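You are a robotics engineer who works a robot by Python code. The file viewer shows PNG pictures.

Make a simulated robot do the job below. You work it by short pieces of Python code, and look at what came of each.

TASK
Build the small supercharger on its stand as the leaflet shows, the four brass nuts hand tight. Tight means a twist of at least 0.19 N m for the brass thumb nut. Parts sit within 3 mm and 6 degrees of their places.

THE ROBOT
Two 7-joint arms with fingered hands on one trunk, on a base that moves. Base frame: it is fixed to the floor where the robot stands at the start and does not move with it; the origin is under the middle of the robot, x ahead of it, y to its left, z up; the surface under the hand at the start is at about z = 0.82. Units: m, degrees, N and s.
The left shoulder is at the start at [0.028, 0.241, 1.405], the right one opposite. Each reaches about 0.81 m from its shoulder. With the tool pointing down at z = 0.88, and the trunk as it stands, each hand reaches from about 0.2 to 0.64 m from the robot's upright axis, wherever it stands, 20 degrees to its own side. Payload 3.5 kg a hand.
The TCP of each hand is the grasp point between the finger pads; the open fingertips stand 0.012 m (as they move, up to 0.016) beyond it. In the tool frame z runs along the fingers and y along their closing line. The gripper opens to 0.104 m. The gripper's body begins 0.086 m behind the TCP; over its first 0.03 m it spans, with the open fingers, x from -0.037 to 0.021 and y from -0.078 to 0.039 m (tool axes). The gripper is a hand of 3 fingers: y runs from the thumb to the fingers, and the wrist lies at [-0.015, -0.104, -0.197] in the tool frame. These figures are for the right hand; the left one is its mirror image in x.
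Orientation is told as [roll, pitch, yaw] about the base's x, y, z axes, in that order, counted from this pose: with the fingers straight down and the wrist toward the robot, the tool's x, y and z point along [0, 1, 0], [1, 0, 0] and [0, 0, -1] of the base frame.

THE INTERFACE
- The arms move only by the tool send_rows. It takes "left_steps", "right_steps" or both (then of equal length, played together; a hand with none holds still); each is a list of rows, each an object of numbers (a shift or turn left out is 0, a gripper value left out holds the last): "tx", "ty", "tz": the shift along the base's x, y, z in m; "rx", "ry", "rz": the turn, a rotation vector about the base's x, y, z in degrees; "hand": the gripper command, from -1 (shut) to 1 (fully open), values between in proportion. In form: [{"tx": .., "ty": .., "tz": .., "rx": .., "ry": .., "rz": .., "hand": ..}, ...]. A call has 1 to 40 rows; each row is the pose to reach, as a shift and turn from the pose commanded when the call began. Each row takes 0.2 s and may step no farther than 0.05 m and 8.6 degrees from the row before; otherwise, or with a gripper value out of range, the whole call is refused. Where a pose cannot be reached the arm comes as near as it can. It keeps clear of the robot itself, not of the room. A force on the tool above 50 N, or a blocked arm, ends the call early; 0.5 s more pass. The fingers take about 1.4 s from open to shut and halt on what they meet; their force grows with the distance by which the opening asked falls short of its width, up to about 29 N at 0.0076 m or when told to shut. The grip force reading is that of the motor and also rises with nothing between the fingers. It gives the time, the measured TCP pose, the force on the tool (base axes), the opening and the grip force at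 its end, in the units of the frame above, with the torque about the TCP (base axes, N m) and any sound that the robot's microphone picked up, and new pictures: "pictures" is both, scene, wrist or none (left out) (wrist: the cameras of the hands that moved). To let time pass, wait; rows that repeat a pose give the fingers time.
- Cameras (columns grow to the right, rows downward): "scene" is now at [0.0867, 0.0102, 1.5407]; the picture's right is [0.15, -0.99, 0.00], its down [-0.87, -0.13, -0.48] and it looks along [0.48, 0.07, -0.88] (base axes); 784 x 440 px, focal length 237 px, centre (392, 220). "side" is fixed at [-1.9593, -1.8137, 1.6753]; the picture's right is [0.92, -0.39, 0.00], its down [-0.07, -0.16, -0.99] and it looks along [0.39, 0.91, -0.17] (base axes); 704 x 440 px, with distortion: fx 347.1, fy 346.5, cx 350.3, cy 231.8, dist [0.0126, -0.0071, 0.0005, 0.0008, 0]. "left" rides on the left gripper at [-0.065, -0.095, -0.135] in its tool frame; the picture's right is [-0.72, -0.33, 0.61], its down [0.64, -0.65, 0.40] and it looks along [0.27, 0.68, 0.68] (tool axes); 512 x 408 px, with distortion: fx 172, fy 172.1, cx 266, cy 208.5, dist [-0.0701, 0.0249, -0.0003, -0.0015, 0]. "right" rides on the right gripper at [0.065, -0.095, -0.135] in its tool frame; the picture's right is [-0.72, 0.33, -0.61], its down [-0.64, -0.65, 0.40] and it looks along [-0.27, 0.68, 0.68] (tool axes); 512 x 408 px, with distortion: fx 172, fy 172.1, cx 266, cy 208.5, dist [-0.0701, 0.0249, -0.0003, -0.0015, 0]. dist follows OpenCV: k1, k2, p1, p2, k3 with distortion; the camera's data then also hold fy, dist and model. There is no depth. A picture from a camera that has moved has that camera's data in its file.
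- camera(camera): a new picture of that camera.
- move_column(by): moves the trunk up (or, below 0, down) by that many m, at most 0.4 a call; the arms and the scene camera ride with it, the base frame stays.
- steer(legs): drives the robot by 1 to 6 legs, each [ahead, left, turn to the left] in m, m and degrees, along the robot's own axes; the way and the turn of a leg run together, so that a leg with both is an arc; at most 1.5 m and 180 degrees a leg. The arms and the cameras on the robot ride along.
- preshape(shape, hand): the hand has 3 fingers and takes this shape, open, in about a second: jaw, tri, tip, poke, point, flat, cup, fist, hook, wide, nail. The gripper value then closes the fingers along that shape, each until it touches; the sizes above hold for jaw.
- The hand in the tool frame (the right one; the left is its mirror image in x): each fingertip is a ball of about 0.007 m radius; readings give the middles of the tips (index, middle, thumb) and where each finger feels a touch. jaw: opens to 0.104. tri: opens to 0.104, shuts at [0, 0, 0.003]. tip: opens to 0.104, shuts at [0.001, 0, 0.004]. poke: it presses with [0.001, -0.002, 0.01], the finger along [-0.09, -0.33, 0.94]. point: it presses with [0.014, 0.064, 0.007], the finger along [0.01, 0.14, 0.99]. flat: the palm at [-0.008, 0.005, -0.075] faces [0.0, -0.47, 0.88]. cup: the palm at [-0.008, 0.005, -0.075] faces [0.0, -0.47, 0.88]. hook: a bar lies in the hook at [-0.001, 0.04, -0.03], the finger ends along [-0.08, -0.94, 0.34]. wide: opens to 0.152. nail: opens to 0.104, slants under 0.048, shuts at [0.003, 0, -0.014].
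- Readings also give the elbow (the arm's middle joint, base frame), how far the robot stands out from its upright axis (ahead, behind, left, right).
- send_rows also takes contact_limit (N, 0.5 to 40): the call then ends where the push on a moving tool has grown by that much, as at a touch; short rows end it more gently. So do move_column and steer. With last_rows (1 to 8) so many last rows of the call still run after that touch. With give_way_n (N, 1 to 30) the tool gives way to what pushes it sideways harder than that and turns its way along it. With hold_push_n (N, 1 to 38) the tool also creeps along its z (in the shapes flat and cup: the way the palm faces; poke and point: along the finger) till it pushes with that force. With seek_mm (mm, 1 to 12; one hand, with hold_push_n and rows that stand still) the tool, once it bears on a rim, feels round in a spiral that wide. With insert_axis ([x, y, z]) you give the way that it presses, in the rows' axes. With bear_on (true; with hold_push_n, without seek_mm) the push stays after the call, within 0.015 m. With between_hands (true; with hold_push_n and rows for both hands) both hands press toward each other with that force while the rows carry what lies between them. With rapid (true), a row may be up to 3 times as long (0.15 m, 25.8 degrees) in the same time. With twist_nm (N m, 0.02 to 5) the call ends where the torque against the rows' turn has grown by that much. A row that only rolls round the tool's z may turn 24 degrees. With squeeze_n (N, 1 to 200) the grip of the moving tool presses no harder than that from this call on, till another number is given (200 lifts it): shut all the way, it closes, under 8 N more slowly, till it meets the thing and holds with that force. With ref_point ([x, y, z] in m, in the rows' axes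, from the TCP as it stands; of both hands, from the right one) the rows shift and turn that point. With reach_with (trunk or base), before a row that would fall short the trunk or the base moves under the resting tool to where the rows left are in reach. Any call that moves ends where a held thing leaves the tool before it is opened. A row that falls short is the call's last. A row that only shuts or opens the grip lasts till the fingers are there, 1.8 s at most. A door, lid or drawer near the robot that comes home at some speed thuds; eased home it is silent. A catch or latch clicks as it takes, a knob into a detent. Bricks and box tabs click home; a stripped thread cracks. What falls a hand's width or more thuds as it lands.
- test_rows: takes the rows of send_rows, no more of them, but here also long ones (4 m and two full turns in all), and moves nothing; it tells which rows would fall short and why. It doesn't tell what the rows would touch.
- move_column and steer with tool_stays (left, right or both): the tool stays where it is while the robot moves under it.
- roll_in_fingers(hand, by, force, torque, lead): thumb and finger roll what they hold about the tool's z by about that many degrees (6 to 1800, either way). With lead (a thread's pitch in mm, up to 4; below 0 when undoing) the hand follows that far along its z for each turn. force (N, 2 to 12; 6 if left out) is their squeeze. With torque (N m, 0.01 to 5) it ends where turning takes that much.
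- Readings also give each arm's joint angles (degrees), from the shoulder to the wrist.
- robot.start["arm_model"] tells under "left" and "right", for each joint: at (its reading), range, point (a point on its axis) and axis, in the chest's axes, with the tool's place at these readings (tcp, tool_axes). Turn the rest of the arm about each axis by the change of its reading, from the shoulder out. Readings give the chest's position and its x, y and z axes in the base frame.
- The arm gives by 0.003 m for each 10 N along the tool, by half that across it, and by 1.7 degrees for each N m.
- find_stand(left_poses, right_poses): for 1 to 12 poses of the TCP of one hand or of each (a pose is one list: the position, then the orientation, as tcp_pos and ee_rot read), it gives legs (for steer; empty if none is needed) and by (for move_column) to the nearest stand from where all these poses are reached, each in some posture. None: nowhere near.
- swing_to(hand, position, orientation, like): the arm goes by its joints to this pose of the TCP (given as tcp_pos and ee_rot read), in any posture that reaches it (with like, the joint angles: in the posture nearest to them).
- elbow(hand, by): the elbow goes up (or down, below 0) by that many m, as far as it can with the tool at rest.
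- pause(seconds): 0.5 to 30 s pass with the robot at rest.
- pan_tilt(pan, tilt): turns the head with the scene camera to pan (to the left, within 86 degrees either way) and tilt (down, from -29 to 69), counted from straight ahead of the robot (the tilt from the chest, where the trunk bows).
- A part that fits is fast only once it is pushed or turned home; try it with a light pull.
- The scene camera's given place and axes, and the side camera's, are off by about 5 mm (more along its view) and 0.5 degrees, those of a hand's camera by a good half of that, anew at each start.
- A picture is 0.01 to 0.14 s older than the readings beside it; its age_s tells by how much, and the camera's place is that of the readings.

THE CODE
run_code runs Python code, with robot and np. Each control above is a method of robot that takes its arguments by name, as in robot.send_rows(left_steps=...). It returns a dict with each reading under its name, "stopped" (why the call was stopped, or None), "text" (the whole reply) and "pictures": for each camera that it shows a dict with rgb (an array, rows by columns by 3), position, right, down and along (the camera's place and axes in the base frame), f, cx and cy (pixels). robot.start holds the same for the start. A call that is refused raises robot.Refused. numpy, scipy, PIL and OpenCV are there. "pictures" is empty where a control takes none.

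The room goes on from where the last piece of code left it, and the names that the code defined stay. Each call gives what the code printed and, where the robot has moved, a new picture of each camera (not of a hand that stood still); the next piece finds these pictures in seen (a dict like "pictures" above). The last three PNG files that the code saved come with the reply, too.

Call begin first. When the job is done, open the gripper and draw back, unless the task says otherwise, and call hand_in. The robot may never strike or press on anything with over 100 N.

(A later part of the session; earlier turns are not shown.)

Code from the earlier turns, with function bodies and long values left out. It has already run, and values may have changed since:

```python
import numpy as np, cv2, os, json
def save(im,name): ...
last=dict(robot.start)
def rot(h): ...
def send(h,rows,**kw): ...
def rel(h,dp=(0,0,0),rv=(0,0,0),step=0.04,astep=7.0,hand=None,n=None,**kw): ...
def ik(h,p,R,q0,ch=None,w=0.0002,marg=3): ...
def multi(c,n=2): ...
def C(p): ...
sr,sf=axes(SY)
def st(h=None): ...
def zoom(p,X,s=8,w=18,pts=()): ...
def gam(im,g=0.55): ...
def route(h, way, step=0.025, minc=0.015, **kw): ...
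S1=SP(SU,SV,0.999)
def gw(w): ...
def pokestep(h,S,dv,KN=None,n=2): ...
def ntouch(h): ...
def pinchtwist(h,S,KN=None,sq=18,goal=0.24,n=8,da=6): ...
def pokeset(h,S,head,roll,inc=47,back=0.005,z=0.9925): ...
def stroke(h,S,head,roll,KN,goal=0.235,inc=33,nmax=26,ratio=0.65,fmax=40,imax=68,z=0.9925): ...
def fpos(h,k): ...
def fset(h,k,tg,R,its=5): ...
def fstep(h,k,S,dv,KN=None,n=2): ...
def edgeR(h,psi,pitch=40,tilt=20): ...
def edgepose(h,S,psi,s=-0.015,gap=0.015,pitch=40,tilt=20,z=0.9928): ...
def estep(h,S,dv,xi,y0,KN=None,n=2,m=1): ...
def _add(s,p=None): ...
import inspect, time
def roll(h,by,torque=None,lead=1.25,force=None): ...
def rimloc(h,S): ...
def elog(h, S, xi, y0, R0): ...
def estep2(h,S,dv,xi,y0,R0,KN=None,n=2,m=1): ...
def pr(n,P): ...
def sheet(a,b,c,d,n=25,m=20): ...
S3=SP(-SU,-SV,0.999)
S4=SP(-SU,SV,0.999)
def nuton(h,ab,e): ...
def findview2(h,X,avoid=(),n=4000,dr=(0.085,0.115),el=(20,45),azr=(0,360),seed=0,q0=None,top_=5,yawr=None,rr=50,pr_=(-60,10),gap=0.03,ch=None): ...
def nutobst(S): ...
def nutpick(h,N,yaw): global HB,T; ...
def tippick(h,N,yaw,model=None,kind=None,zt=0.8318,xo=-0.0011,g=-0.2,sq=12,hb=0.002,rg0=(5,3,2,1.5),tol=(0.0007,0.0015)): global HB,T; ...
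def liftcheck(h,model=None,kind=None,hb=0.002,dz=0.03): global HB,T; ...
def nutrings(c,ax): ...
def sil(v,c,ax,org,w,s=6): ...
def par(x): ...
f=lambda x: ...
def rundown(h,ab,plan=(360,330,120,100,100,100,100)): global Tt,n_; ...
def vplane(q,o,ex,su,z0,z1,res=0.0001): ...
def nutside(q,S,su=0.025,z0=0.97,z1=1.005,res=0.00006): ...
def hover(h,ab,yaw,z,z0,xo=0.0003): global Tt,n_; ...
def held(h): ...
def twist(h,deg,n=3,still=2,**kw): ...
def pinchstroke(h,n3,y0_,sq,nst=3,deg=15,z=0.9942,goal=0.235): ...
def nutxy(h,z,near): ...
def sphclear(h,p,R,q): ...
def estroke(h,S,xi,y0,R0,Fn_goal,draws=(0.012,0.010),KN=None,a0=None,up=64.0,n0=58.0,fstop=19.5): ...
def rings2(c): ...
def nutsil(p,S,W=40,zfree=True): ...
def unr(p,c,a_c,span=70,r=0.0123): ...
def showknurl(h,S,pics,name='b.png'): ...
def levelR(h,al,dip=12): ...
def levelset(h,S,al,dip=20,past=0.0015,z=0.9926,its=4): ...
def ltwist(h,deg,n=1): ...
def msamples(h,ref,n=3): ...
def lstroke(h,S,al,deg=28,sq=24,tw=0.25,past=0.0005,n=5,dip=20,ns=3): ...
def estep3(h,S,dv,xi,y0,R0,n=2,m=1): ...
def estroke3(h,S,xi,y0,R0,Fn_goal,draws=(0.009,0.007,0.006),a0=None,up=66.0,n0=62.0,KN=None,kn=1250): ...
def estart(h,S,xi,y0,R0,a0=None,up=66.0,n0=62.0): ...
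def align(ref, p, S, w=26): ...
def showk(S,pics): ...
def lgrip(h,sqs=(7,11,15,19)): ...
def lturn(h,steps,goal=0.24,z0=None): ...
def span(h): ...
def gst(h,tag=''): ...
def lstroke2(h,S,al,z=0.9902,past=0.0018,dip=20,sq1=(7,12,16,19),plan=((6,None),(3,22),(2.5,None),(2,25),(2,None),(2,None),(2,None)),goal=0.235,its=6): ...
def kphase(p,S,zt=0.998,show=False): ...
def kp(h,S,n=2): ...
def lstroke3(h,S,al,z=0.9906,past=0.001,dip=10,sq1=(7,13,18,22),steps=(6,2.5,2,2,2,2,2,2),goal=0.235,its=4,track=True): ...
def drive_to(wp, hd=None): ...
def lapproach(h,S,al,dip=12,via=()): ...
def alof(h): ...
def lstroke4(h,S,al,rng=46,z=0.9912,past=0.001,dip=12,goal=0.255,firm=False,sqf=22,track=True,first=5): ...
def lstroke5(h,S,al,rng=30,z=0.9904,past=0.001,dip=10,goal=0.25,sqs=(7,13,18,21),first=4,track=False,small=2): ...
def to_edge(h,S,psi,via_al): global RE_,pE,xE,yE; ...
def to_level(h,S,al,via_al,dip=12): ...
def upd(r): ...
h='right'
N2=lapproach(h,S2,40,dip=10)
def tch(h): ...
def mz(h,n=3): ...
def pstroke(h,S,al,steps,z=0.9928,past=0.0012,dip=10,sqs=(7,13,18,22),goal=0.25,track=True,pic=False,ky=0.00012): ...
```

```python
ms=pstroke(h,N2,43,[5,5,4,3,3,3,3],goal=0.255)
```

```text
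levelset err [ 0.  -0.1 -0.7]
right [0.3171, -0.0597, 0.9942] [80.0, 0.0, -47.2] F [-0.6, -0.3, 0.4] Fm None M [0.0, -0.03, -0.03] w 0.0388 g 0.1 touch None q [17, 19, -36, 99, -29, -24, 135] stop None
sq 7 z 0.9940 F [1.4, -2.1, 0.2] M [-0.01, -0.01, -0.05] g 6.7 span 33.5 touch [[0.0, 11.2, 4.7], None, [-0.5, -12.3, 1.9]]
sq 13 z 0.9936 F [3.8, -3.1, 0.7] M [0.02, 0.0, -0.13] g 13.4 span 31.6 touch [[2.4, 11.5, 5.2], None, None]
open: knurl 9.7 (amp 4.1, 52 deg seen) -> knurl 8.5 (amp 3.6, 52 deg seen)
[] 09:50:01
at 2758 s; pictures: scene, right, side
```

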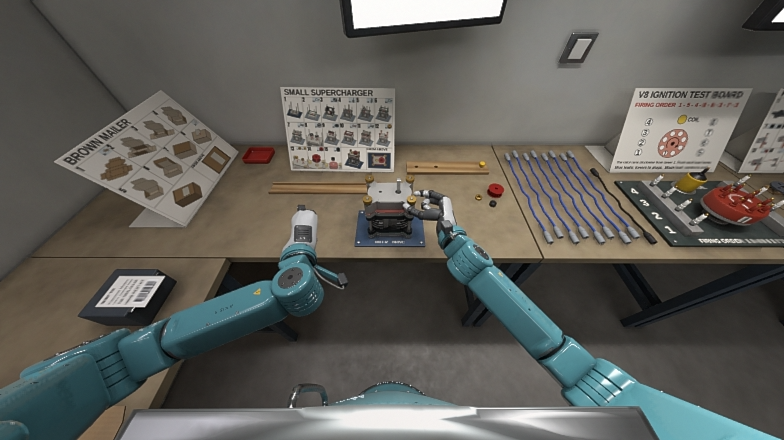

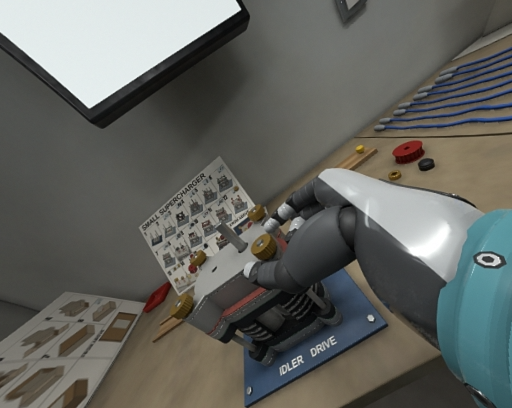

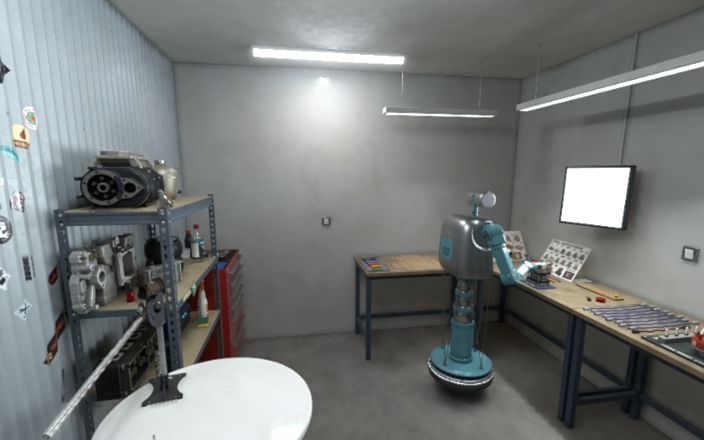

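```python
def pstroke(h,S,al,steps,z=0.9928,past=0.0010,dip=10,sqs=(7,13,18,22),goal=0.25,track=True,pic=False,ky=0.00012,yo=0.0005,tries=3):
    sg=1 if h=='right' else -1
    R=levelR(h,al,dip);S=np.array(S,float);ms=[];ims=[]
    for k in range(tries):
        if not levelset(h,S-R[:,1]*yo,al,dip=dip,past=past,z=z,its=6): return []
        if k==0: k0=kp(h,S,3)
        send(h,[{'hand':gw(0.029)}]*2)
        send(h,[{'hand':-1}]*2,squeeze_n=sqs[0]);gst(h,'sq %d'%sqs[0]);t=tch(h)
        if t is not None:
            ym=(t[0][1]+t[1][1])/2;dz=t[0][2]-t[1][2]
            if ym>0.0001 and dz<0.0019 and ym<0.0016: break
            yo+=0.6*(0.0007-ym)
        print('regrip, yo %.1f'%(yo*1000));send(h,[{'hand':gw(0.037)}]*2)
    else: return []
    for sq in sqs[1:]:
        send(h,[{'hand':-1}]*2,squeeze_n=sq);gst(h,'sq %d'%sq)
        if not held(h) or abs(last[h+'_moment'][2])>0.11: break
    if pic: ims.append(gam(zoom(C(multi(h,2)),np.r_[S[:2],0.993],s=8,w=40),0.7))
    miss=0
    if held(h):
        for d in steps:
            F=np.array(last[h+'_wrist_force']);y=rot(h)[:,1];dp=y*np.clip(F@y*ky,-0.0006,0.0006)
            t0=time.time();s0=last['time']
            send(h,[{'rz':-float(d),'tx':float(dp[0]),'ty':float(dp[1])}],ref_point=[float(a) for a in rot(h)[:,2]*0.003])
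            ms.append(last[h+'_moment'][2]);zz=rot(h)[:,2]
            gst(h,'al %.1f Mz %.3f r %.0f %s'%(np.degrees(np.arctan2(zz[1],zz[0])),ms[-1],(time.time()-t0)/(last['time']-s0),kp(h,S) if track else ''))
            t=tch(h);miss=0 if t is not None else miss+1
            if miss>1 or span(h)<0.0255 or last['stopped'] or np.linalg.norm(last[h+'_wrist_force'])>14: break
            if len(ms)>2 and np.mean(ms[-3:])>goal: break
            if ms[-1]>goal+0.1: break
    if pic: ims.append(gam(zoom(C(multi(h,2)),np.r_[S[:2],0.993],s=8,w=40),0.7));save(np.hstack(ims),'a.png')
    send(h,[{'hand':gw(0.037)}]*2);print('open:',k0,'->',kp(h,S,3));print(np.round(ms,3),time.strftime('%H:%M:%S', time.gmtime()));return ms
rel(h,-rot(h)[:,2]*0.005)
ms=pstroke(h,N2,42,[5,5,4,3,3,3,3],goal=0.255)
```

```text
levelset err [ 0.1  0.5 -0.9]
right [0.3173, -0.0607, 0.9943] [80.2, 0.3, -48.0] F [0.4, 0.7, -0.3] Fm None M [0.01, 0.01, 0.03] w 0.039 g 0.1 touch None q [16, 18, -36, 99, -30, -25, 136] stop None
sq 7 z 0.9935 F [1.6, -0.4, -0.1] M [-0.01, 0.0, 0.01] g 7.3 span 32.9 touch [[0.5, 10.9, 5.6], None, [-0.7, -12.3, 4.1]]
regrip, yo 1.3
levelset err [ 0.3  0.4 -1.4]
right [0.3161, -0.0603, 0.9948] [79.7, 0.3, -48.0] F [0.3, -0.3, 0.6] Fm None M [-0.03, 0.0, -0.03] w 0.0382 g 0.0 touch None q [16, 19, -36, 99, -29, -26, 136] stop None
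sq 7 z 0.9932 F [2.0, -1.0, -0.4] M [-0.03, 0.0, -0.05] g 6.5 span 32.0 touch [[0.2, 12.2, 4.0], None, [-0.7, -11.3, 1.9]]
regrip, yo 1.5
levelset err [-0.1  0.5 -0.1]
right [0.3164, -0.06, 0.9933] [80.0, 0.0, -48.0] F [-0.8, 0.5, 0.3] Fm None M [-0.02, 0.0, -0.02] w 0.0395 g 0.0 touch None q [16, 18, -36, 99, -30, -25, 136] stop None
sq 7 z 0.9939 F [2.2, -1.8, -0.4] M [0.03, -0.03, 0.0] g 7.3 span 33.3 touch [[0.7, 12.2, 4.7], None, [-0.5, -10.3, 2.5]]
regrip, yo 1.3
at 2780 s; pictures: scene, side
```

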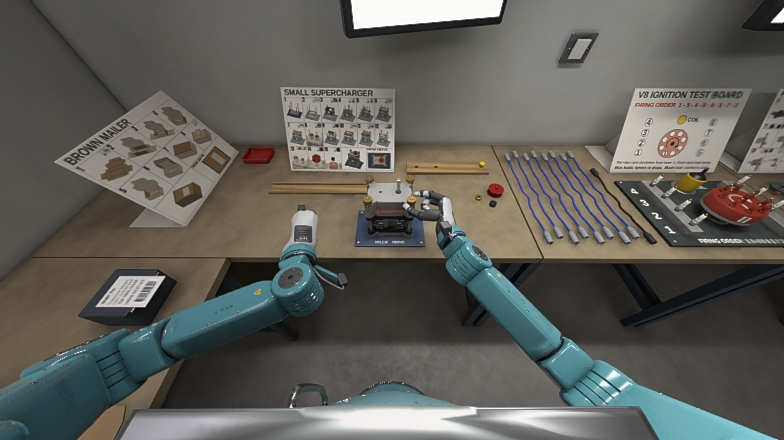

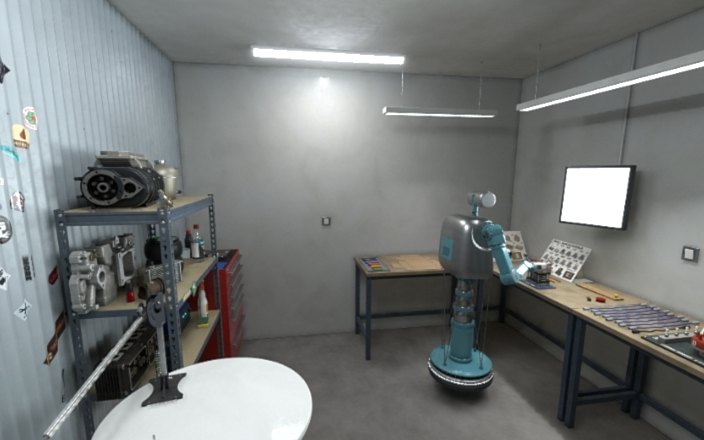

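```python
def pstroke(h,S,al,steps,z=0.9926,past=0.0012,dip=10,sqs=(7,13,18,22),goal=0.25,track=True,pic=False,ky=0.00012,yo=0.0):
    R=levelR(h,al,dip);S=np.array(S,float);ms=[];ims=[]
    if not levelset(h,S-R[:,1]*yo,al,dip=dip,past=past,z=z,its=6): return []
    k0=kp(h,S,3)
    send(h,[{'hand':gw(0.029)}]*2)
    for sq in sqs:
        send(h,[{'hand':-1}]*2,squeeze_n=sq);gst(h,'sq %d'%sq)
        if (sq>10 and not held(h)) or abs(last[h+'_moment'][2])>0.12: break
        y=rot(h)[:,1];fy=np.array(last[h+'_wrist_force'])@y
        if abs(fy)>1.8 and sq<20: rel(h,y*np.clip(fy*0.0002,-0.001,0.001));gst(h,'   centred')
    if pic: ims.append(gam(zoom(C(multi(h,2)),np.r_[S[:2],0.993],s=8,w=40),0.7))
    miss=0
    if held(h):
        for d in steps:
            F=np.array(last[h+'_wrist_force']);y=rot(h)[:,1];dp=y*np.clip(F@y*ky,-0.0006,0.0006)
            t0=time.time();s0=last['time']
            send(h,[{'rz':-float(d),'tx':float(dp[0]),'ty':float(dp[1])}],ref_point=[float(a) for a in rot(h)[:,2]*0.003])
            ms.append(last[h+'_moment'][2]);zz=rot(h)[:,2]
            gst(h,'al %.1f Mz %.3f r %.0f %s'%(np.degrees(np.arctan2(zz[1],zz[0])),ms[-1],(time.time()-t0)/(last['time']-s0),kp(h,S) if track else ''))
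            t=tch(h);miss=0 if t is not None else miss+1
            if miss>1 or span(h)<0.0255 or last['stopped'] or np.linalg.norm(last[h+'_wrist_force'])>14: break
            if len(ms)>2 and np.mean(ms[-3:])>goal: break
            if ms[-1]>goal+0.1: break
    if pic: ims.append(gam(zoom(C(multi(h,2)),np.r_[S[:2],0.993],s=8,w=40),0.7));save(np.hstack(ims),'a.png')
    send(h,[{'hand':gw(0.037)}]*2);print('open:',k0,'->',kp(h,S,3));print(np.round(ms,3),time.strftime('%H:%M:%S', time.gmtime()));return ms
send(h,[{'hand':gw(0.045)}]*2);send(h,[{'hand':gw(0.039)}]*2)
ms=pstroke(h,N2,42,[5,5,4,3,3,3,3],goal=0.255)
```

```text
levelset err [ 0.5  0.2 -0.1]
right [0.3165, -0.0611, 0.993] [80.1, 0.5, -48.3] F [-0.8, 0.0, -0.3] Fm None M [0.01, -0.01, -0.02] w 0.0403 g 0.0 touch None q [16, 18, -36, 99, -30, -25, 136] stop None
sq 7 z 0.9934 F [0.8, -0.8, 0.4] M [0.0, 0.05, -0.03] g 6.9 span 32.9 touch [[0.6, 11.7, 5.1], None, [-0.3, -10.6, 2.6]]
sq 13 z 0.9938 F [2.0, -2.0, -0.1] M [-0.03, 0.01, -0.02] g 13.1 span 32.0 touch [[0.4, 12.0, 4.1], None, [-0.6, -11.4, 1.7]]
   centred z 0.9937 F [0.9, -1.4, 0.2] M [0.03, 0.03, -0.07] g 12.8 span 32.0 touch [[0.1, 11.9, 3.7], None, [0.2, -10.9, 2.2]]
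sq 18 z 0.9937 F [0.4, -0.4, 1.2] M [-0.02, -0.05, -0.04] g 18.1 span 32.0 touch [[0.2, 12.6, 4.0], None, [-0.9, -11.1, 1.8]]
sq 22 z 0.9941 F [-0.7, -0.2, 0.7] M [0.01, 0.02, -0.04] g 21.9 span 31.0 touch [[0.5, 9.9, 2.9], None, [-0.4, -11.5, 2.3]]
al 37.1 Mz 0.070 r 11 knurl 8.1 (amp 4.6, 25 deg seen) z 0.9937 F [-2.3, 0.5, -0.3] M [0.06, 0.02, 0.07] g 22.3 span 31.4 touch [[0.9, 11.9, 4.2], None, [0.2, -11.1, 1.2]]
al 32.0 Mz 0.150 r 12 knurl 8.6 (amp 4.2, 26 deg seen) z 0.9936 F [-0.5, 0.9, 0.8] M [0.04, 0.03, 0.15] g 22.4 span 30.0 touch [[0.5, 11.4, 3.8], None, [0.7, -11.3, 1.7]]
al 28.1 Mz 0.170 r 11 knurl 9.4 (amp 4.1, 27 deg seen) z 0.9936 F [-0.5, 0.5, -1.3] M [0.01, 0.01, 0.17] g 22.5 span 30.0 touch [[1.2, 11.8, 4.5], None, [0.3, -10.5, 3.1]]
al 25.6 Mz 0.200 r 10 knurl 11.1 (amp 3.8, 26 deg seen) z 0.9939 F [1.1, 1.1, -0.7] M [0.05, 0.05, 0.2] g 22.0 span 30.0 touch [[1.6, 12.0, 3.8], None, [0.5, -11.0, 2.9]]
al 22.3 Mz 0.210 r 11 knurl 3.8 (amp 3.8, 25 deg seen) z 0.9934 F [-1.1, 2.2, 0.4] M [0.02, 0.01, 0.21] g 22.3 span 31.4 touch [[1.5, 11.9, 2.9], None, [0.3, -11.5, 3.0]]
al 19.1 Mz 0.210 r 13 knurl 5.2 (amp 3.8, 26 deg seen) z 0.9933 F [-0.5, -2.7, 0.1] M [0.01, 0.02, 0.21] g 22.3 span 30.3 touch [[0.9, 12.3, 2.9], None, [1.3, -11.5, 3.3]]
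al 16.1 Mz 0.230 r 11 knurl 5.7 (amp 3.8, 28 deg seen) z 0.9931 F [-1.9, -0.6, 0.2] M [-0.05, -0.01, 0.23] g 22.1 span 30.3 touch [[1.0, 12.6, 2.9], None, [0.8, -11.2, 3.0]]
open: knurl 8.5 (amp 2.4, 52 deg seen) -> knurl 5.8 (amp 2.1, 52 deg seen)
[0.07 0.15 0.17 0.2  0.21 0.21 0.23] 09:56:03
at 2794 s; pictures: scene, right, side
```

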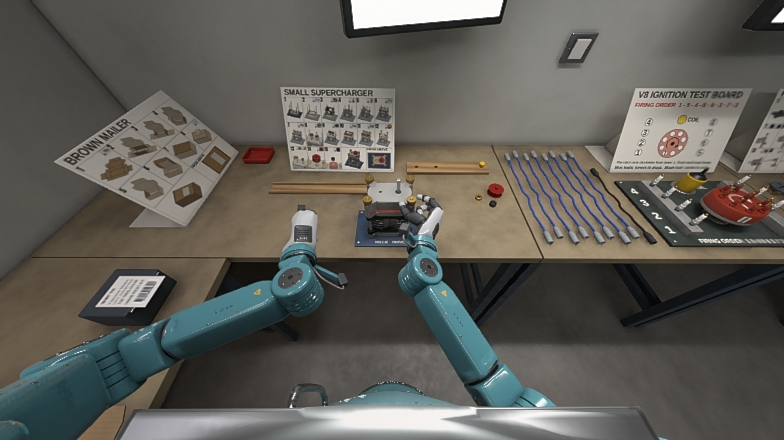

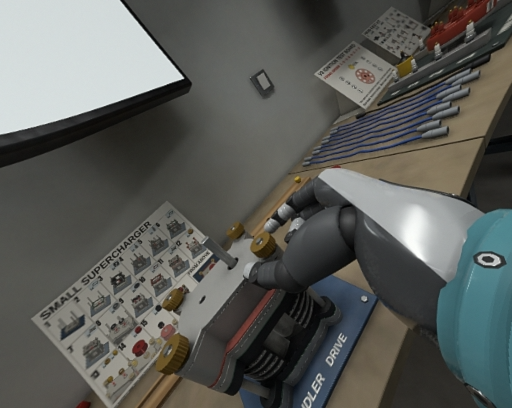

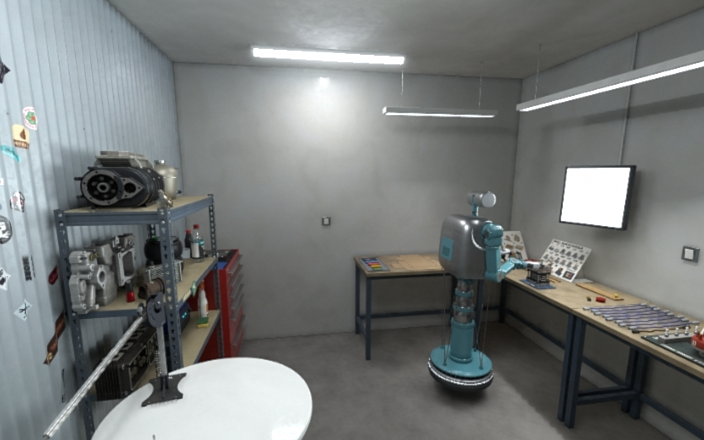

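```python
rel(h,-rot(h)[:,2]*0.004)
send(h,[{'hand':gw(0.045)}]*2);send(h,[{'hand':gw(0.039)}]*2)
ms=pstroke(h,N2,44,[6,5,5,4,3,3,3,3],goal=0.255,sqs=(7,13,18,23))
```

```text
levelset err [ 1.2 -0.7 -0. ]
right [0.3164, -0.06, 0.9936] [79.9, 0.1, -45.9] F [0.9, 0.9, 0.2] Fm None M [0.02, 0.02, -0.01] w 0.0411 g 0.0 touch None q [18, 21, -38, 99, -29, -24, 138] stop None
sq 7 z 0.9937 F [0.3, -0.9, 1.2] M [0.06, 0.02, -0.05] g 6.8 span 35.2 touch [[0.3, 12.6, 5.0], None, [0.6, -12.8, 1.3]]
sq 13 z 0.9934 F [1.0, -0.5, 0.9] M [-0.01, -0.03, -0.07] g 13.2 span 33.1 touch [[0.0, 12.7, 5.0], None, [-0.4, -11.0, 0.6]]
sq 18 z 0.9931 F [0.4, -1.3, -0.1] M [-0.02, 0.06, -0.1] g 18.2 span 33.4 touch [[0.6, 13.1, 4.9], None, [0.3, -11.3, 2.6]]
sq 23 z 0.9931 F [0.8, -0.7, -0.2] M [0.0, 0.01, -0.13] g 23.2 span 32.8 touch [[0.8, 13.3, 4.8], None, [-0.1, -10.4, 2.2]]
al 38.3 Mz -0.030 r 10 knurl 4.6 (amp 4.2, 24 deg seen) z 0.9936 F [0.3, -1.7, -0.1] M [-0.01, 0.01, -0.03] g 23.5 span 31.9 touch [[0.5, 13.2, 5.3], None, [-0.3, -10.5, 2.7]]
al 33.3 Mz 0.060 r 11 knurl 4.2 (amp 4.5, 23 deg seen) z 0.9943 F [-0.8, 2.3, 0.1] M [0.04, 0.01, 0.06] g 23.7 span 31.9 touch [[1.4, 12.5, 5.6], None, [-0.1, -10.2, 2.3]]
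al 28.8 Mz 0.110 r 10 knurl 5.1 (amp 5.6, 23 deg seen) z 0.9942 F [0.2, 3.4, 0.1] M [0.02, -0.03, 0.11] g 22.5 span 31.9 touch [[1.0, 13.0, 4.2], None, [0.3, -9.9, 2.5]]
al 24.4 Mz 0.160 r 10 knurl 4.9 (amp 4.4, 22 deg seen) z 0.9943 F [-1.2, 1.7, 0.8] M [0.05, 0.03, 0.16] g 22.9 span 31.3 touch [[1.2, 13.2, 3.9], None, [-0.2, -9.6, 3.0]]
al 21.5 Mz 0.200 r 12 knurl 6.2 (amp 4.0, 22 deg seen) z 0.9943 F [0.0, 0.1, 0.8] M [0.0, -0.02, 0.2] g 22.7 span 31.6 touch [[0.2, 12.5, 3.7], None, [0.1, -10.6, 4.0]]
al 18.6 Mz 0.230 r 12 knurl 4.3 (amp 3.3, 21 deg seen) z 0.9941 F [0.9, 0.9, 0.7] M [-0.02, -0.02, 0.23] g 22.6 span 31.6 touch [[0.3, 13.1, 3.3], None, [-0.2, -9.9, 3.2]]
al 15.8 Mz 0.270 r 10 knurl 5.9 (amp 3.5, 21 deg seen) z 0.9935 F [0.1, 2.2, 2.2] M [-0.05, -0.03, 0.27] g 23.2 span 32.3 touch [[-0.4, 13.9, 2.9], None, [-0.6, -10.4, 3.3]]
al 12.8 Mz 0.300 r 11 knurl 6.2 (amp 3.5, 21 deg seen) z 0.9934 F [0.3, 2.3, 2.0] M [0.0, -0.03, 0.3] g 23.3 span 32.3 touch [[-0.1, 12.9, 2.8], None, [-0.2, -10.0, 2.7]]
open: knurl 5.1 (amp 3.2, 52 deg seen) -> knurl 6.2 (amp 0.7, 52 deg seen)
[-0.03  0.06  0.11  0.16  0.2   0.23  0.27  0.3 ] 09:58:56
at 2813 s; pictures: scene, right, side
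```

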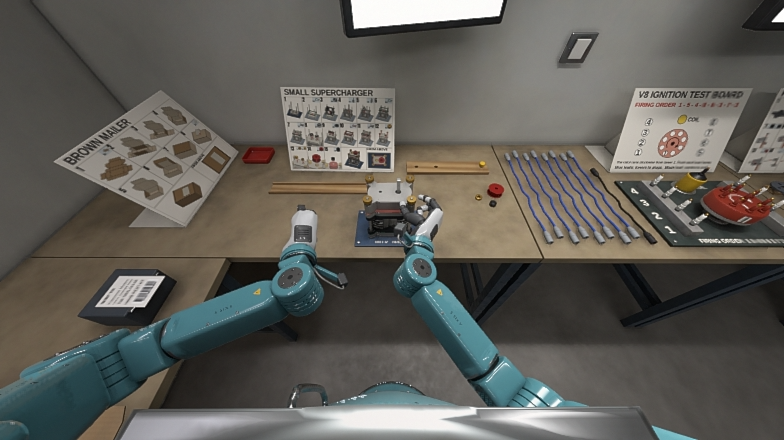

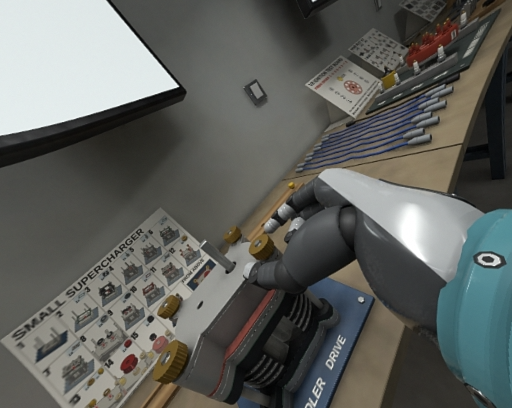

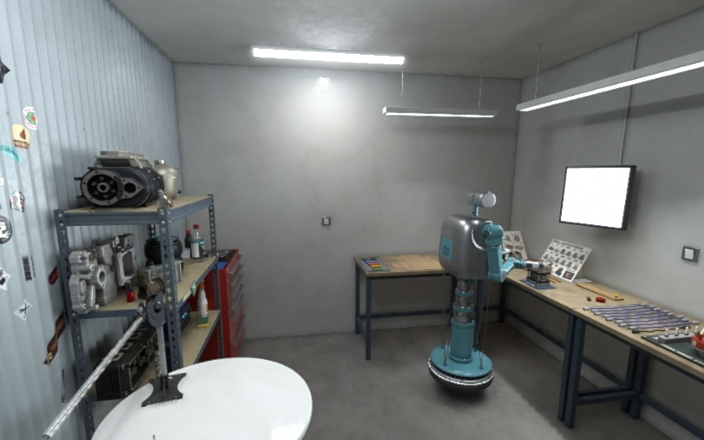

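```python
rel(h,-rot(h)[:,2]*0.06,step=0.015);st(h)
for al in (140,125,110,95,80,65,50):
    R=levelR(h,al,10);p=np.r_[S1[:2],0.9928]-R[:,2]*0.002
    q,e=ik(h,p,R,last['right_joint angles']);print(al,q.round(0),round(e,4),sphclear(h,p,R,q))
for al in (-35,-50,-65,-80):
    R=levelR('left',al,10);p=np.r_[S3[:2],0.9928]-R[:,2]*0.002
    q,e=ik('left',p,R,last['left_joint angles']);print(al,q.round(0),round(e,4),sphclear('left',p,R,q))
for al in (-80,-95,-110,-125,-140,-160):
    R=levelR('left',al,10);p=np.r_[S4[:2],0.9928]-R[:,2]*0.002
    q,e=ik('left',p,R,last['left_joint angles']);print(al,q.round(0),round(e,4),sphclear('left',p,R,q))
print(last['right_fingertips'])
```

```text
right [0.2575, -0.0709, 1.0025] [79.8, -0.2, -77.6] F [1.1, -0.3, -0.8] Fm None M [0.01, -0.01, 0.01] w 0.0384 g 0.0 touch None q [2, 2, -36, 108, -67, -53, 149] stop None
140 [ 74.   8. -85.  11. -23.  79. 150.] 0.133 [  2   2  28  28  50  62  78 114 154 148 146 165 169]
125 [ 72.   8. -79.  11. -23.  73. 152.] 0.0979 [  2   2  28  28  51  62  78 114 154 147 146 163 167]
110 [ 70.   9. -88.  11.  -8.  67. 151.] 0.0623 [  2   2  28  28  50  62  78 114 154 148 146 158 163]
95 [ 69.   9. -92.  11.   4.  60. 149.] 0.027 [  2   2  28  28  51  62  78 114 154 142 146 151 157]
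80 [ 55.  14. -47.  33. -40.  44. 159.] 0.0 [  2   2  28  28  50  62  78 104 135 124 129 138 155]
65 [ 46.  23. -53.  61. -35.  13. 163.] 0.0 [  2   2  28  22  51  44  59  82 113 106 109 116 158]
50 [ 40.  22. -52.  74. -35. -11. 161.] 0.0 [  2   2  28   9  50  22  37  61  94  92  92  97 150]
-35 [ 14.  -2. -39.  92. -69. -57. 156.] 0.0 [  2   2  28  28  51  62  78 114 154 147 146 158 200]
-50 [ 11.   4. -32.  98. -54. -38. 144.] 0.0 [  2   2  28  28  50  62  78 114 154 148 146 158 210]
-65 [ 10.   7. -24.  99. -20. -22. 112.] 0.0 [  2   2  28  28  51  62  78 114 154 147 146 158 213]
-80 [ 21.  25. -36.  94.   6. -13. 108.] 0.0 [  2   2  28  28  50  62  78 114 154 148 146 158 213]
-80 [ 39.  21. -46.  71.  12.  -4. 111.] 0.0 [  2   2  28  12  50  27  42  66  98  95  95 101 151]
-95 [ 40.  12. -25.  55. 105. -32.  -1.] 0.0 [  2   2  28  24  51  49  64  87 118 110 113 121 151]
-110 [ 62.   6. -32.  11. 126. -58. -27.] 0.003 [  2   2  28  28  50  62  78 109 140 128 133 142 149]
-125 [ 66.   8. -51.  11. 139. -64. -26.] 0.0377 [  2   2  28  28  51  62  78 114 154 146 146 152 157]
-140 [ 68.   8. -58.  11. 140. -70. -26.] 0.0732 [  2   2  28  28  50  62  78 114 154 148 146 158 163]
-160 [ 71.   7. -55.  11. 129. -79. -27.] 0.1204 [  2   2  28  28  51  63  78 114 148 147 146 163 167]
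[[-0.0001, 0.0271, 0.0034], [-0.0088, -0.0044, -0.0476], [-0.0006, -0.0271, 0.0038]]
at 2814 s; pictures: scene, right, side
```

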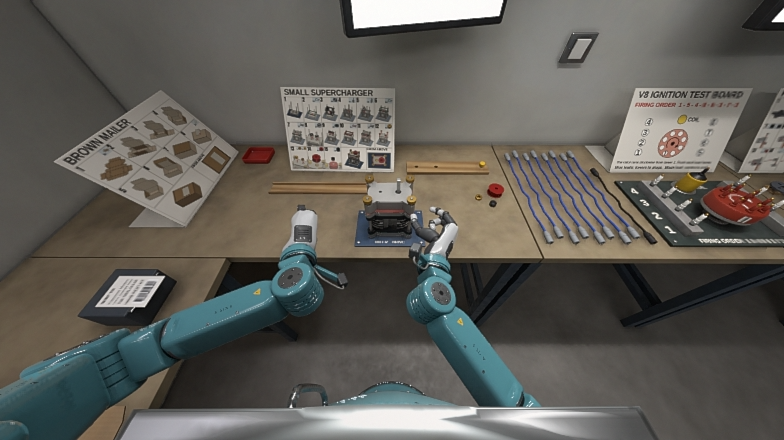

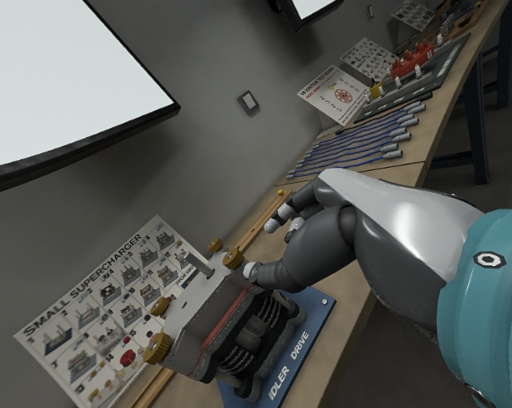

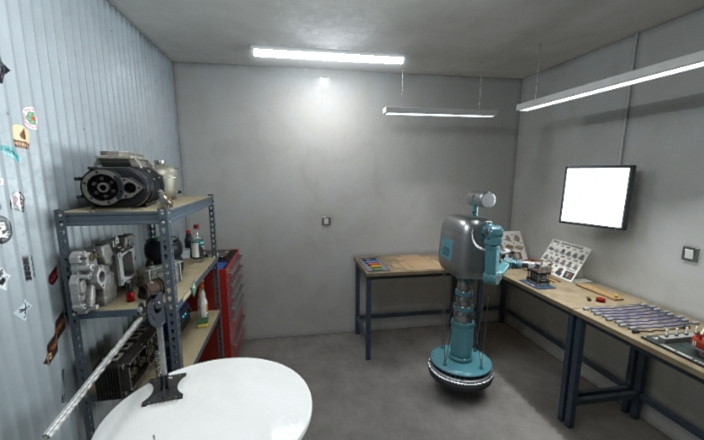

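```python
rel('right',sr*0.10-sf*0.01,step=0.03);st('right')
h='left'
upd(robot.preshape(shape='tip',hand=h));send(h,[{'hand':gw(0.039)}]*2)
R=levelR(h,-42,10)
ok=route(h,[(np.r_[S3[:2],1.0]-levelR(h,-30,25)[:,2]*0.13,levelR(h,-30,25))],step=0.03,minc=0.02);print(ok)
N3=lapproach(h,S3,-42,dip=10);print(N3)
```

```text
right [0.2226, -0.1657, 1.0028] [79.9, -0.2, -77.6] F [-0.6, 0.2, -0.1] Fm None M [-0.02, -0.01, -0.01] w 0.0384 g 0.0 touch None q [-4, 18, -28, 118, -56, -49, 150] stop None
worst (0.117, 'nuts', 1, array([0.267, 0.152, 1.026]))
goto err [ 0.0026 -0.0025 -0.0019] [-0.1  0.3 -0.3]
True
worst (0.04, 'nuts', 0, array([0.313, 0.084, 1.001]))
left [0.3126, 0.0825, 0.9997] [-79.9, 0.2, 48.0] F [-0.2, -0.4, -0.4] Fm None M [0.0, 0.01, -0.02] w 0.0409 g 0.0 touch None q [16, 16, -51, 106, -56, -64, 158] stop None
pos [0.346  0.0536 0.998 ] yaw 90.00 tilt(x,y) 0.00 0.00 uv [-57.8 -42.2] n [49] mad 0.33 sd [0.29 0.21]
nominal [0.3459 0.0539 0.999 ]
[0.346  0.0536 0.998 ]
at 2823 s; pictures: scene, right, left, side, a.png
```

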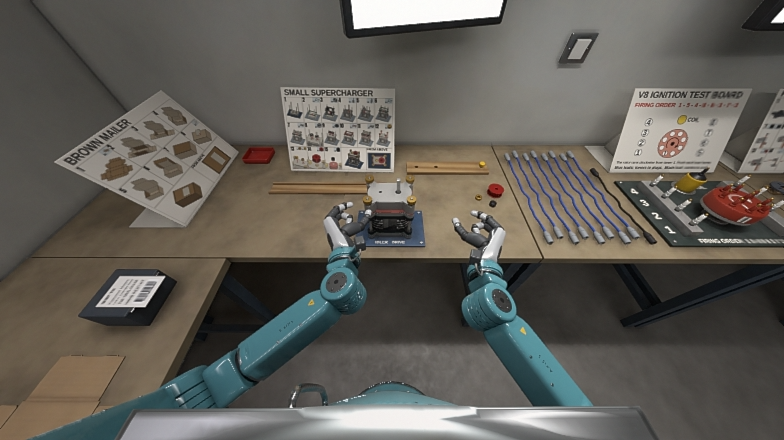

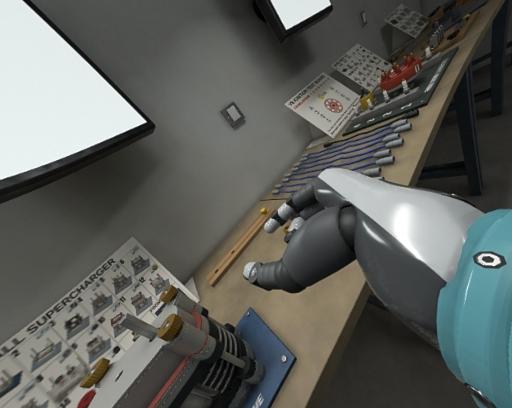

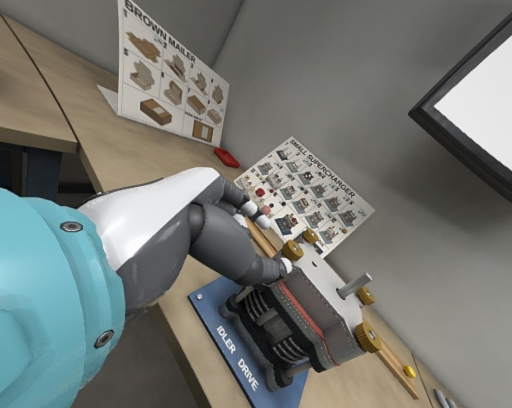

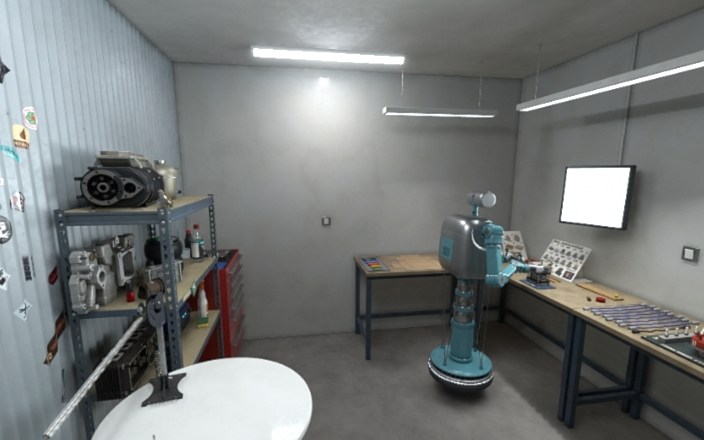

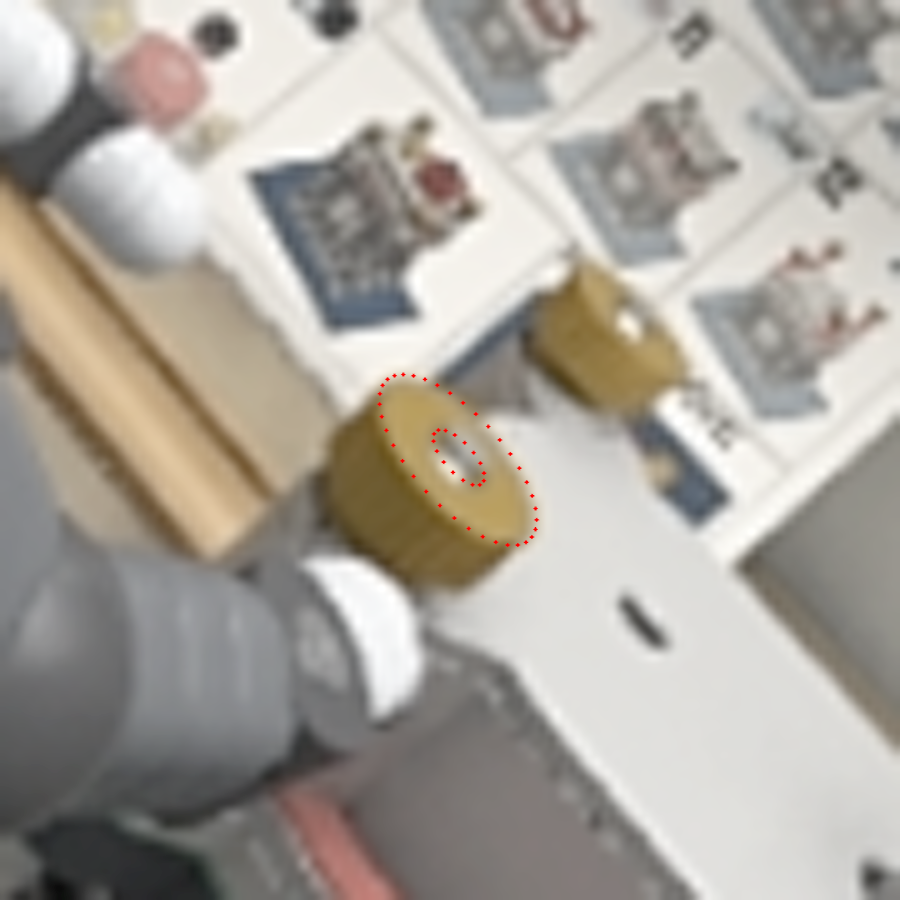

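```python
ms=pstroke(h,N3,-42,[5,5,4,3,3,3,3],goal=0.255,pic=True,z=0.9922)
```

```text
levelset err [0.7 0.1 0. ]
left [0.3428, 0.0555, 0.9922] [-80.1, -0.1, 48.0] F [0.9, 0.0, -0.1] Fm None M [-0.01, 0.01, 0.0] w 0.0409 g 0.0 touch None q [22, 11, -51, 95, -56, -62, 161] stop None
sq 7 z 0.9922 F [1.2, 0.2, -0.1] M [-0.01, 0.01, -0.04] g 7.2 span 34.2 touch [[0.2, 11.5, 2.8], None, [-0.4, -11.4, 4.3]]
sq 13 z 0.9919 F [0.6, 0.9, -0.2] M [0.01, -0.02, -0.02] g 13.1 span 33.2 touch [[-0.6, 13.5, 2.2], None, [0.0, -10.5, 3.2]]
sq 18 z 0.9922 F [1.1, 0.4, 0.0] M [0.02, 0.01, -0.09] g 18.2 span 33.1 touch [[-0.1, 12.3, 2.6], None, [-0.3, -11.0, 4.0]]
sq 22 z 0.9919 F [0.4, 0.3, -0.7] M [-0.07, 0.08, -0.04] g 21.6 span 32.7 touch [[-1.9, 13.0, 2.9], None, [0.1, -11.5, 3.6]]
al -47.1 Mz 0.080 r 12 knurl 5.9 (amp 1.4, 28 deg seen) z 0.9909 F [1.2, -0.3, 0.6] M [-0.04, 0.07, 0.08] g 22.0 span 31.8 touch [[-2.1, 12.1, 2.2], None, [-1.2, -10.4, 2.3]]
al -52.1 Mz 0.130 r 13 knurl 5.3 (amp 2.9, 24 deg seen) z 0.9927 F [1.5, 0.6, -0.3] M [-0.03, 0.05, 0.13] g 21.9 span 31.9 touch [[-1.9, 11.5, 3.9], None, [-1.7, -10.7, 3.3]]
al -55.9 Mz 0.170 r 14 knurl 8.6 (amp 0.8, 22 deg seen) z 0.9927 F [1.9, 0.3, 0.0] M [-0.05, 0.05, 0.17] g 22.1 span 31.5 touch [[-2.0, 11.8, 4.0], None, [-1.2, -10.9, 3.1]]
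al -58.7 Mz 0.150 r 12 knurl 6.7 (amp 1.9, 22 deg seen) z 0.9928 F [1.4, 1.3, 0.2] M [0.01, 0.01, 0.15] g 22.4 span 31.5 touch [[-2.5, 11.7, 4.2], None, [-0.9, -10.7, 3.1]]
al -62.0 Mz 0.200 r 10 knurl 6.7 (amp 2.7, 20 deg seen) z 0.9930 F [2.0, 1.0, 0.1] M [0.08, -0.11, 0.2] g 22.5 span 31.0 touch [[-0.4, 10.5, 4.3], None, [-0.9, -12.5, 2.4]]
al -64.5 Mz 0.250 r 13 knurl 5.1 (amp 2.1, 21 deg seen) z 0.9929 F [2.1, 0.7, 0.7] M [0.02, -0.06, 0.25] g 22.1 span 32.1 touch [[-0.2, 11.0, 4.2], None, [-1.0, -11.9, 1.4]]
al -67.7 Mz 0.280 r 10 knurl 5.6 (amp 2.4, 17 deg seen) z 0.9932 F [1.4, -2.3, 0.6] M [0.0, 0.05, 0.28] g 21.6 span 31.8 touch [[-5.3, 11.3, 4.5], None, [-1.4, -13.1, 2.0]]
open: knurl 3.7 (amp 0.6, 52 deg seen) -> knurl 6.8 (amp 0.6, 52 deg seen)
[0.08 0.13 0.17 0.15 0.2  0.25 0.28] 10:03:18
at 2837 s; pictures: scene, left, side, a.png
```

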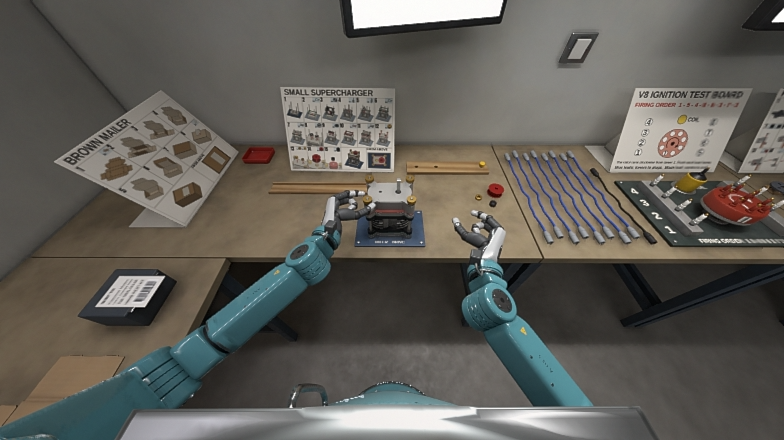

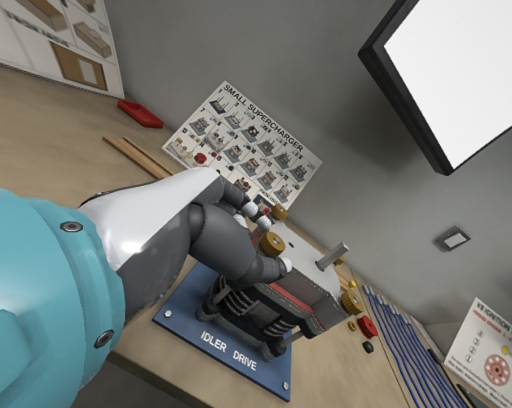

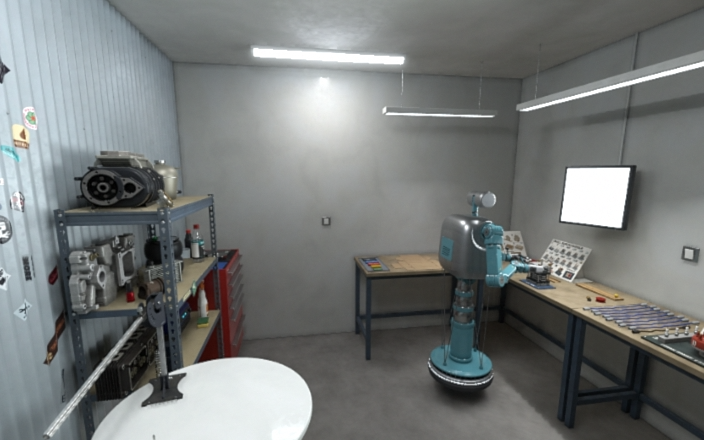

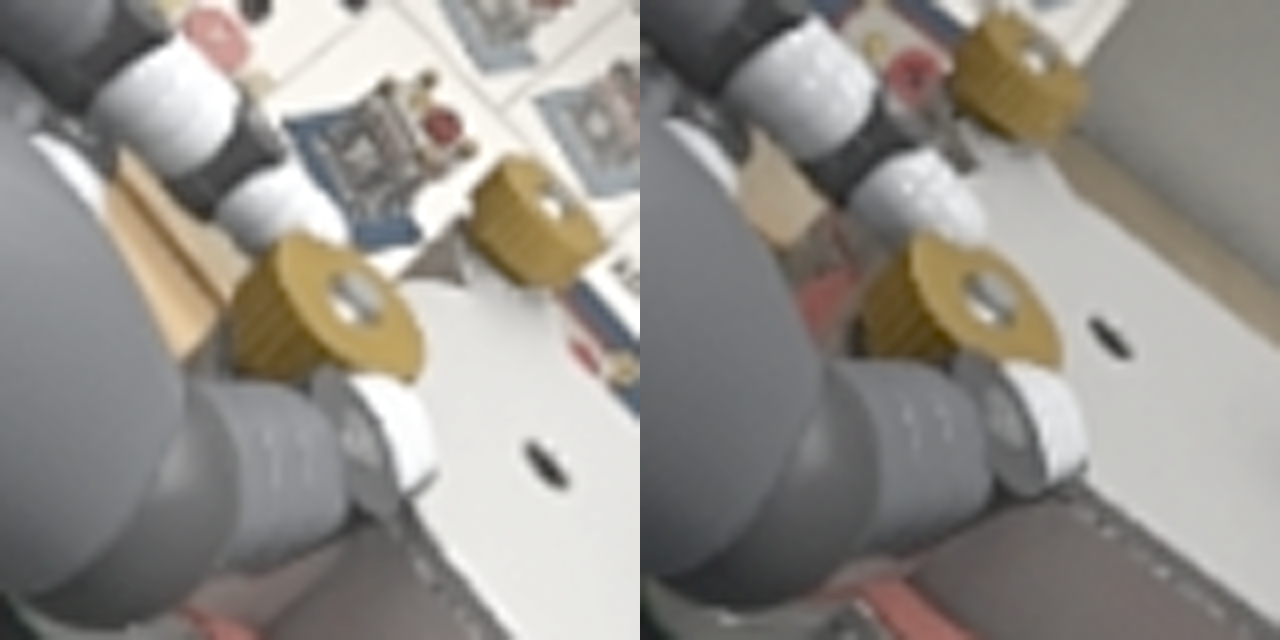

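```python
rel(h,-rot(h)[:,2]*0.004)
send(h,[{'hand':gw(0.045)}]*2);send(h,[{'hand':gw(0.039)}]*2)
ms=pstroke(h,N3,-42,[6,5,5,4,3,3],goal=0.245,pic=True,z=0.9926,past=0.001,sqs=(7,13,18,21))
```

```text
levelset err [ 0.2 -0.8  0.1]
left [0.3445, 0.0564, 0.9926] [-79.4, -0.1, 48.4] F [0.0, 0.1, 0.7] Fm None M [0.03, 0.03, 0.0] w 0.042 g 0.1 touch None q [14, 3, -39, 96, -62, -52, 152] stop None
sq 7 z 0.9925 F [1.0, -0.5, 0.6] M [-0.02, 0.01, -0.01] g 7.0 span 34.8 touch [[0.3, 12.2, 2.8], None, [0.4, -12.0, 3.4]]
sq 13 z 0.9925 F [0.7, 0.4, -0.7] M [0.02, 0.01, -0.07] g 13.1 span 31.5 touch [[0.3, 12.4, 2.3], None, [0.4, -12.1, 4.6]]
sq 18 z 0.9925 F [0.7, -1.1, -0.4] M [0.0, -0.02, -0.08] g 18.0 span 32.1 touch [[0.0, 11.9, 3.3], None, [0.3, -11.9, 4.1]]
sq 21 z 0.9925 F [0.0, -1.1, 0.1] M [0.0, 0.01, -0.04] g 20.9 span 32.1 touch [[-0.6, 10.9, 2.3], None, [0.3, -11.8, 4.3]]
al -47.8 Mz 0.020 r 7 knurl 6.2 (amp 1.3, 27 deg seen) z 0.9931 F [2.7, -1.8, -0.1] M [0.0, 0.02, 0.02] g 21.0 span 32.1 touch [[0.0, 10.9, 2.8], None, [-1.3, -11.4, 2.7]]
al -52.7 Mz 0.080 r 10 knurl 5.9 (amp 2.2, 27 deg seen) z 0.9933 F [0.3, 0.0, 0.1] M [-0.01, 0.0, 0.08] g 20.7 span 31.2 touch [[-0.7, 10.0, 3.6], None, [-1.3, -12.2, 3.5]]
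al -57.4 Mz 0.170 r 9 knurl 8.6 (amp 2.2, 23 deg seen) z 0.9936 F [2.8, 0.4, 0.2] M [0.0, -0.03, 0.17] g 20.9 span 31.2 touch [[-0.6, 11.0, 3.2], None, [-1.0, -11.4, 2.1]]
al -61.2 Mz 0.210 r 8 knurl 7.7 (amp 2.1, 18 deg seen) z 0.9926 F [1.2, 0.3, 0.0] M [0.01, -0.06, 0.21] g 21.2 span 31.2 touch [[0.7, 10.2, 3.8], None, [-0.4, -13.4, 1.2]]
al -64.3 Mz 0.230 r 10 knurl 6.5 (amp 3.3, 25 deg seen) z 0.9928 F [2.1, 0.7, 0.1] M [0.02, -0.05, 0.23] g 21.2 span 31.8 touch [[0.2, 9.9, 3.4], None, [-0.9, -12.7, 2.1]]
al -67.3 Mz 0.270 r 10 knurl 6.6 (amp 2.5, 19 deg seen) z 0.9932 F [2.4, -1.0, 0.7] M [0.06, -0.02, 0.27] g 21.6 span 31.8 touch [[-1.2, 9.8, 4.2], None, [-0.9, -12.7, 2.3]]
open: knurl 2.6 (amp 0.8, 52 deg seen) -> knurl 4.3 (amp 0.2, 52 deg seen)
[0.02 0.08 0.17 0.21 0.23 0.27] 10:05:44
at 2854 s; pictures: scene, side, a.png
```

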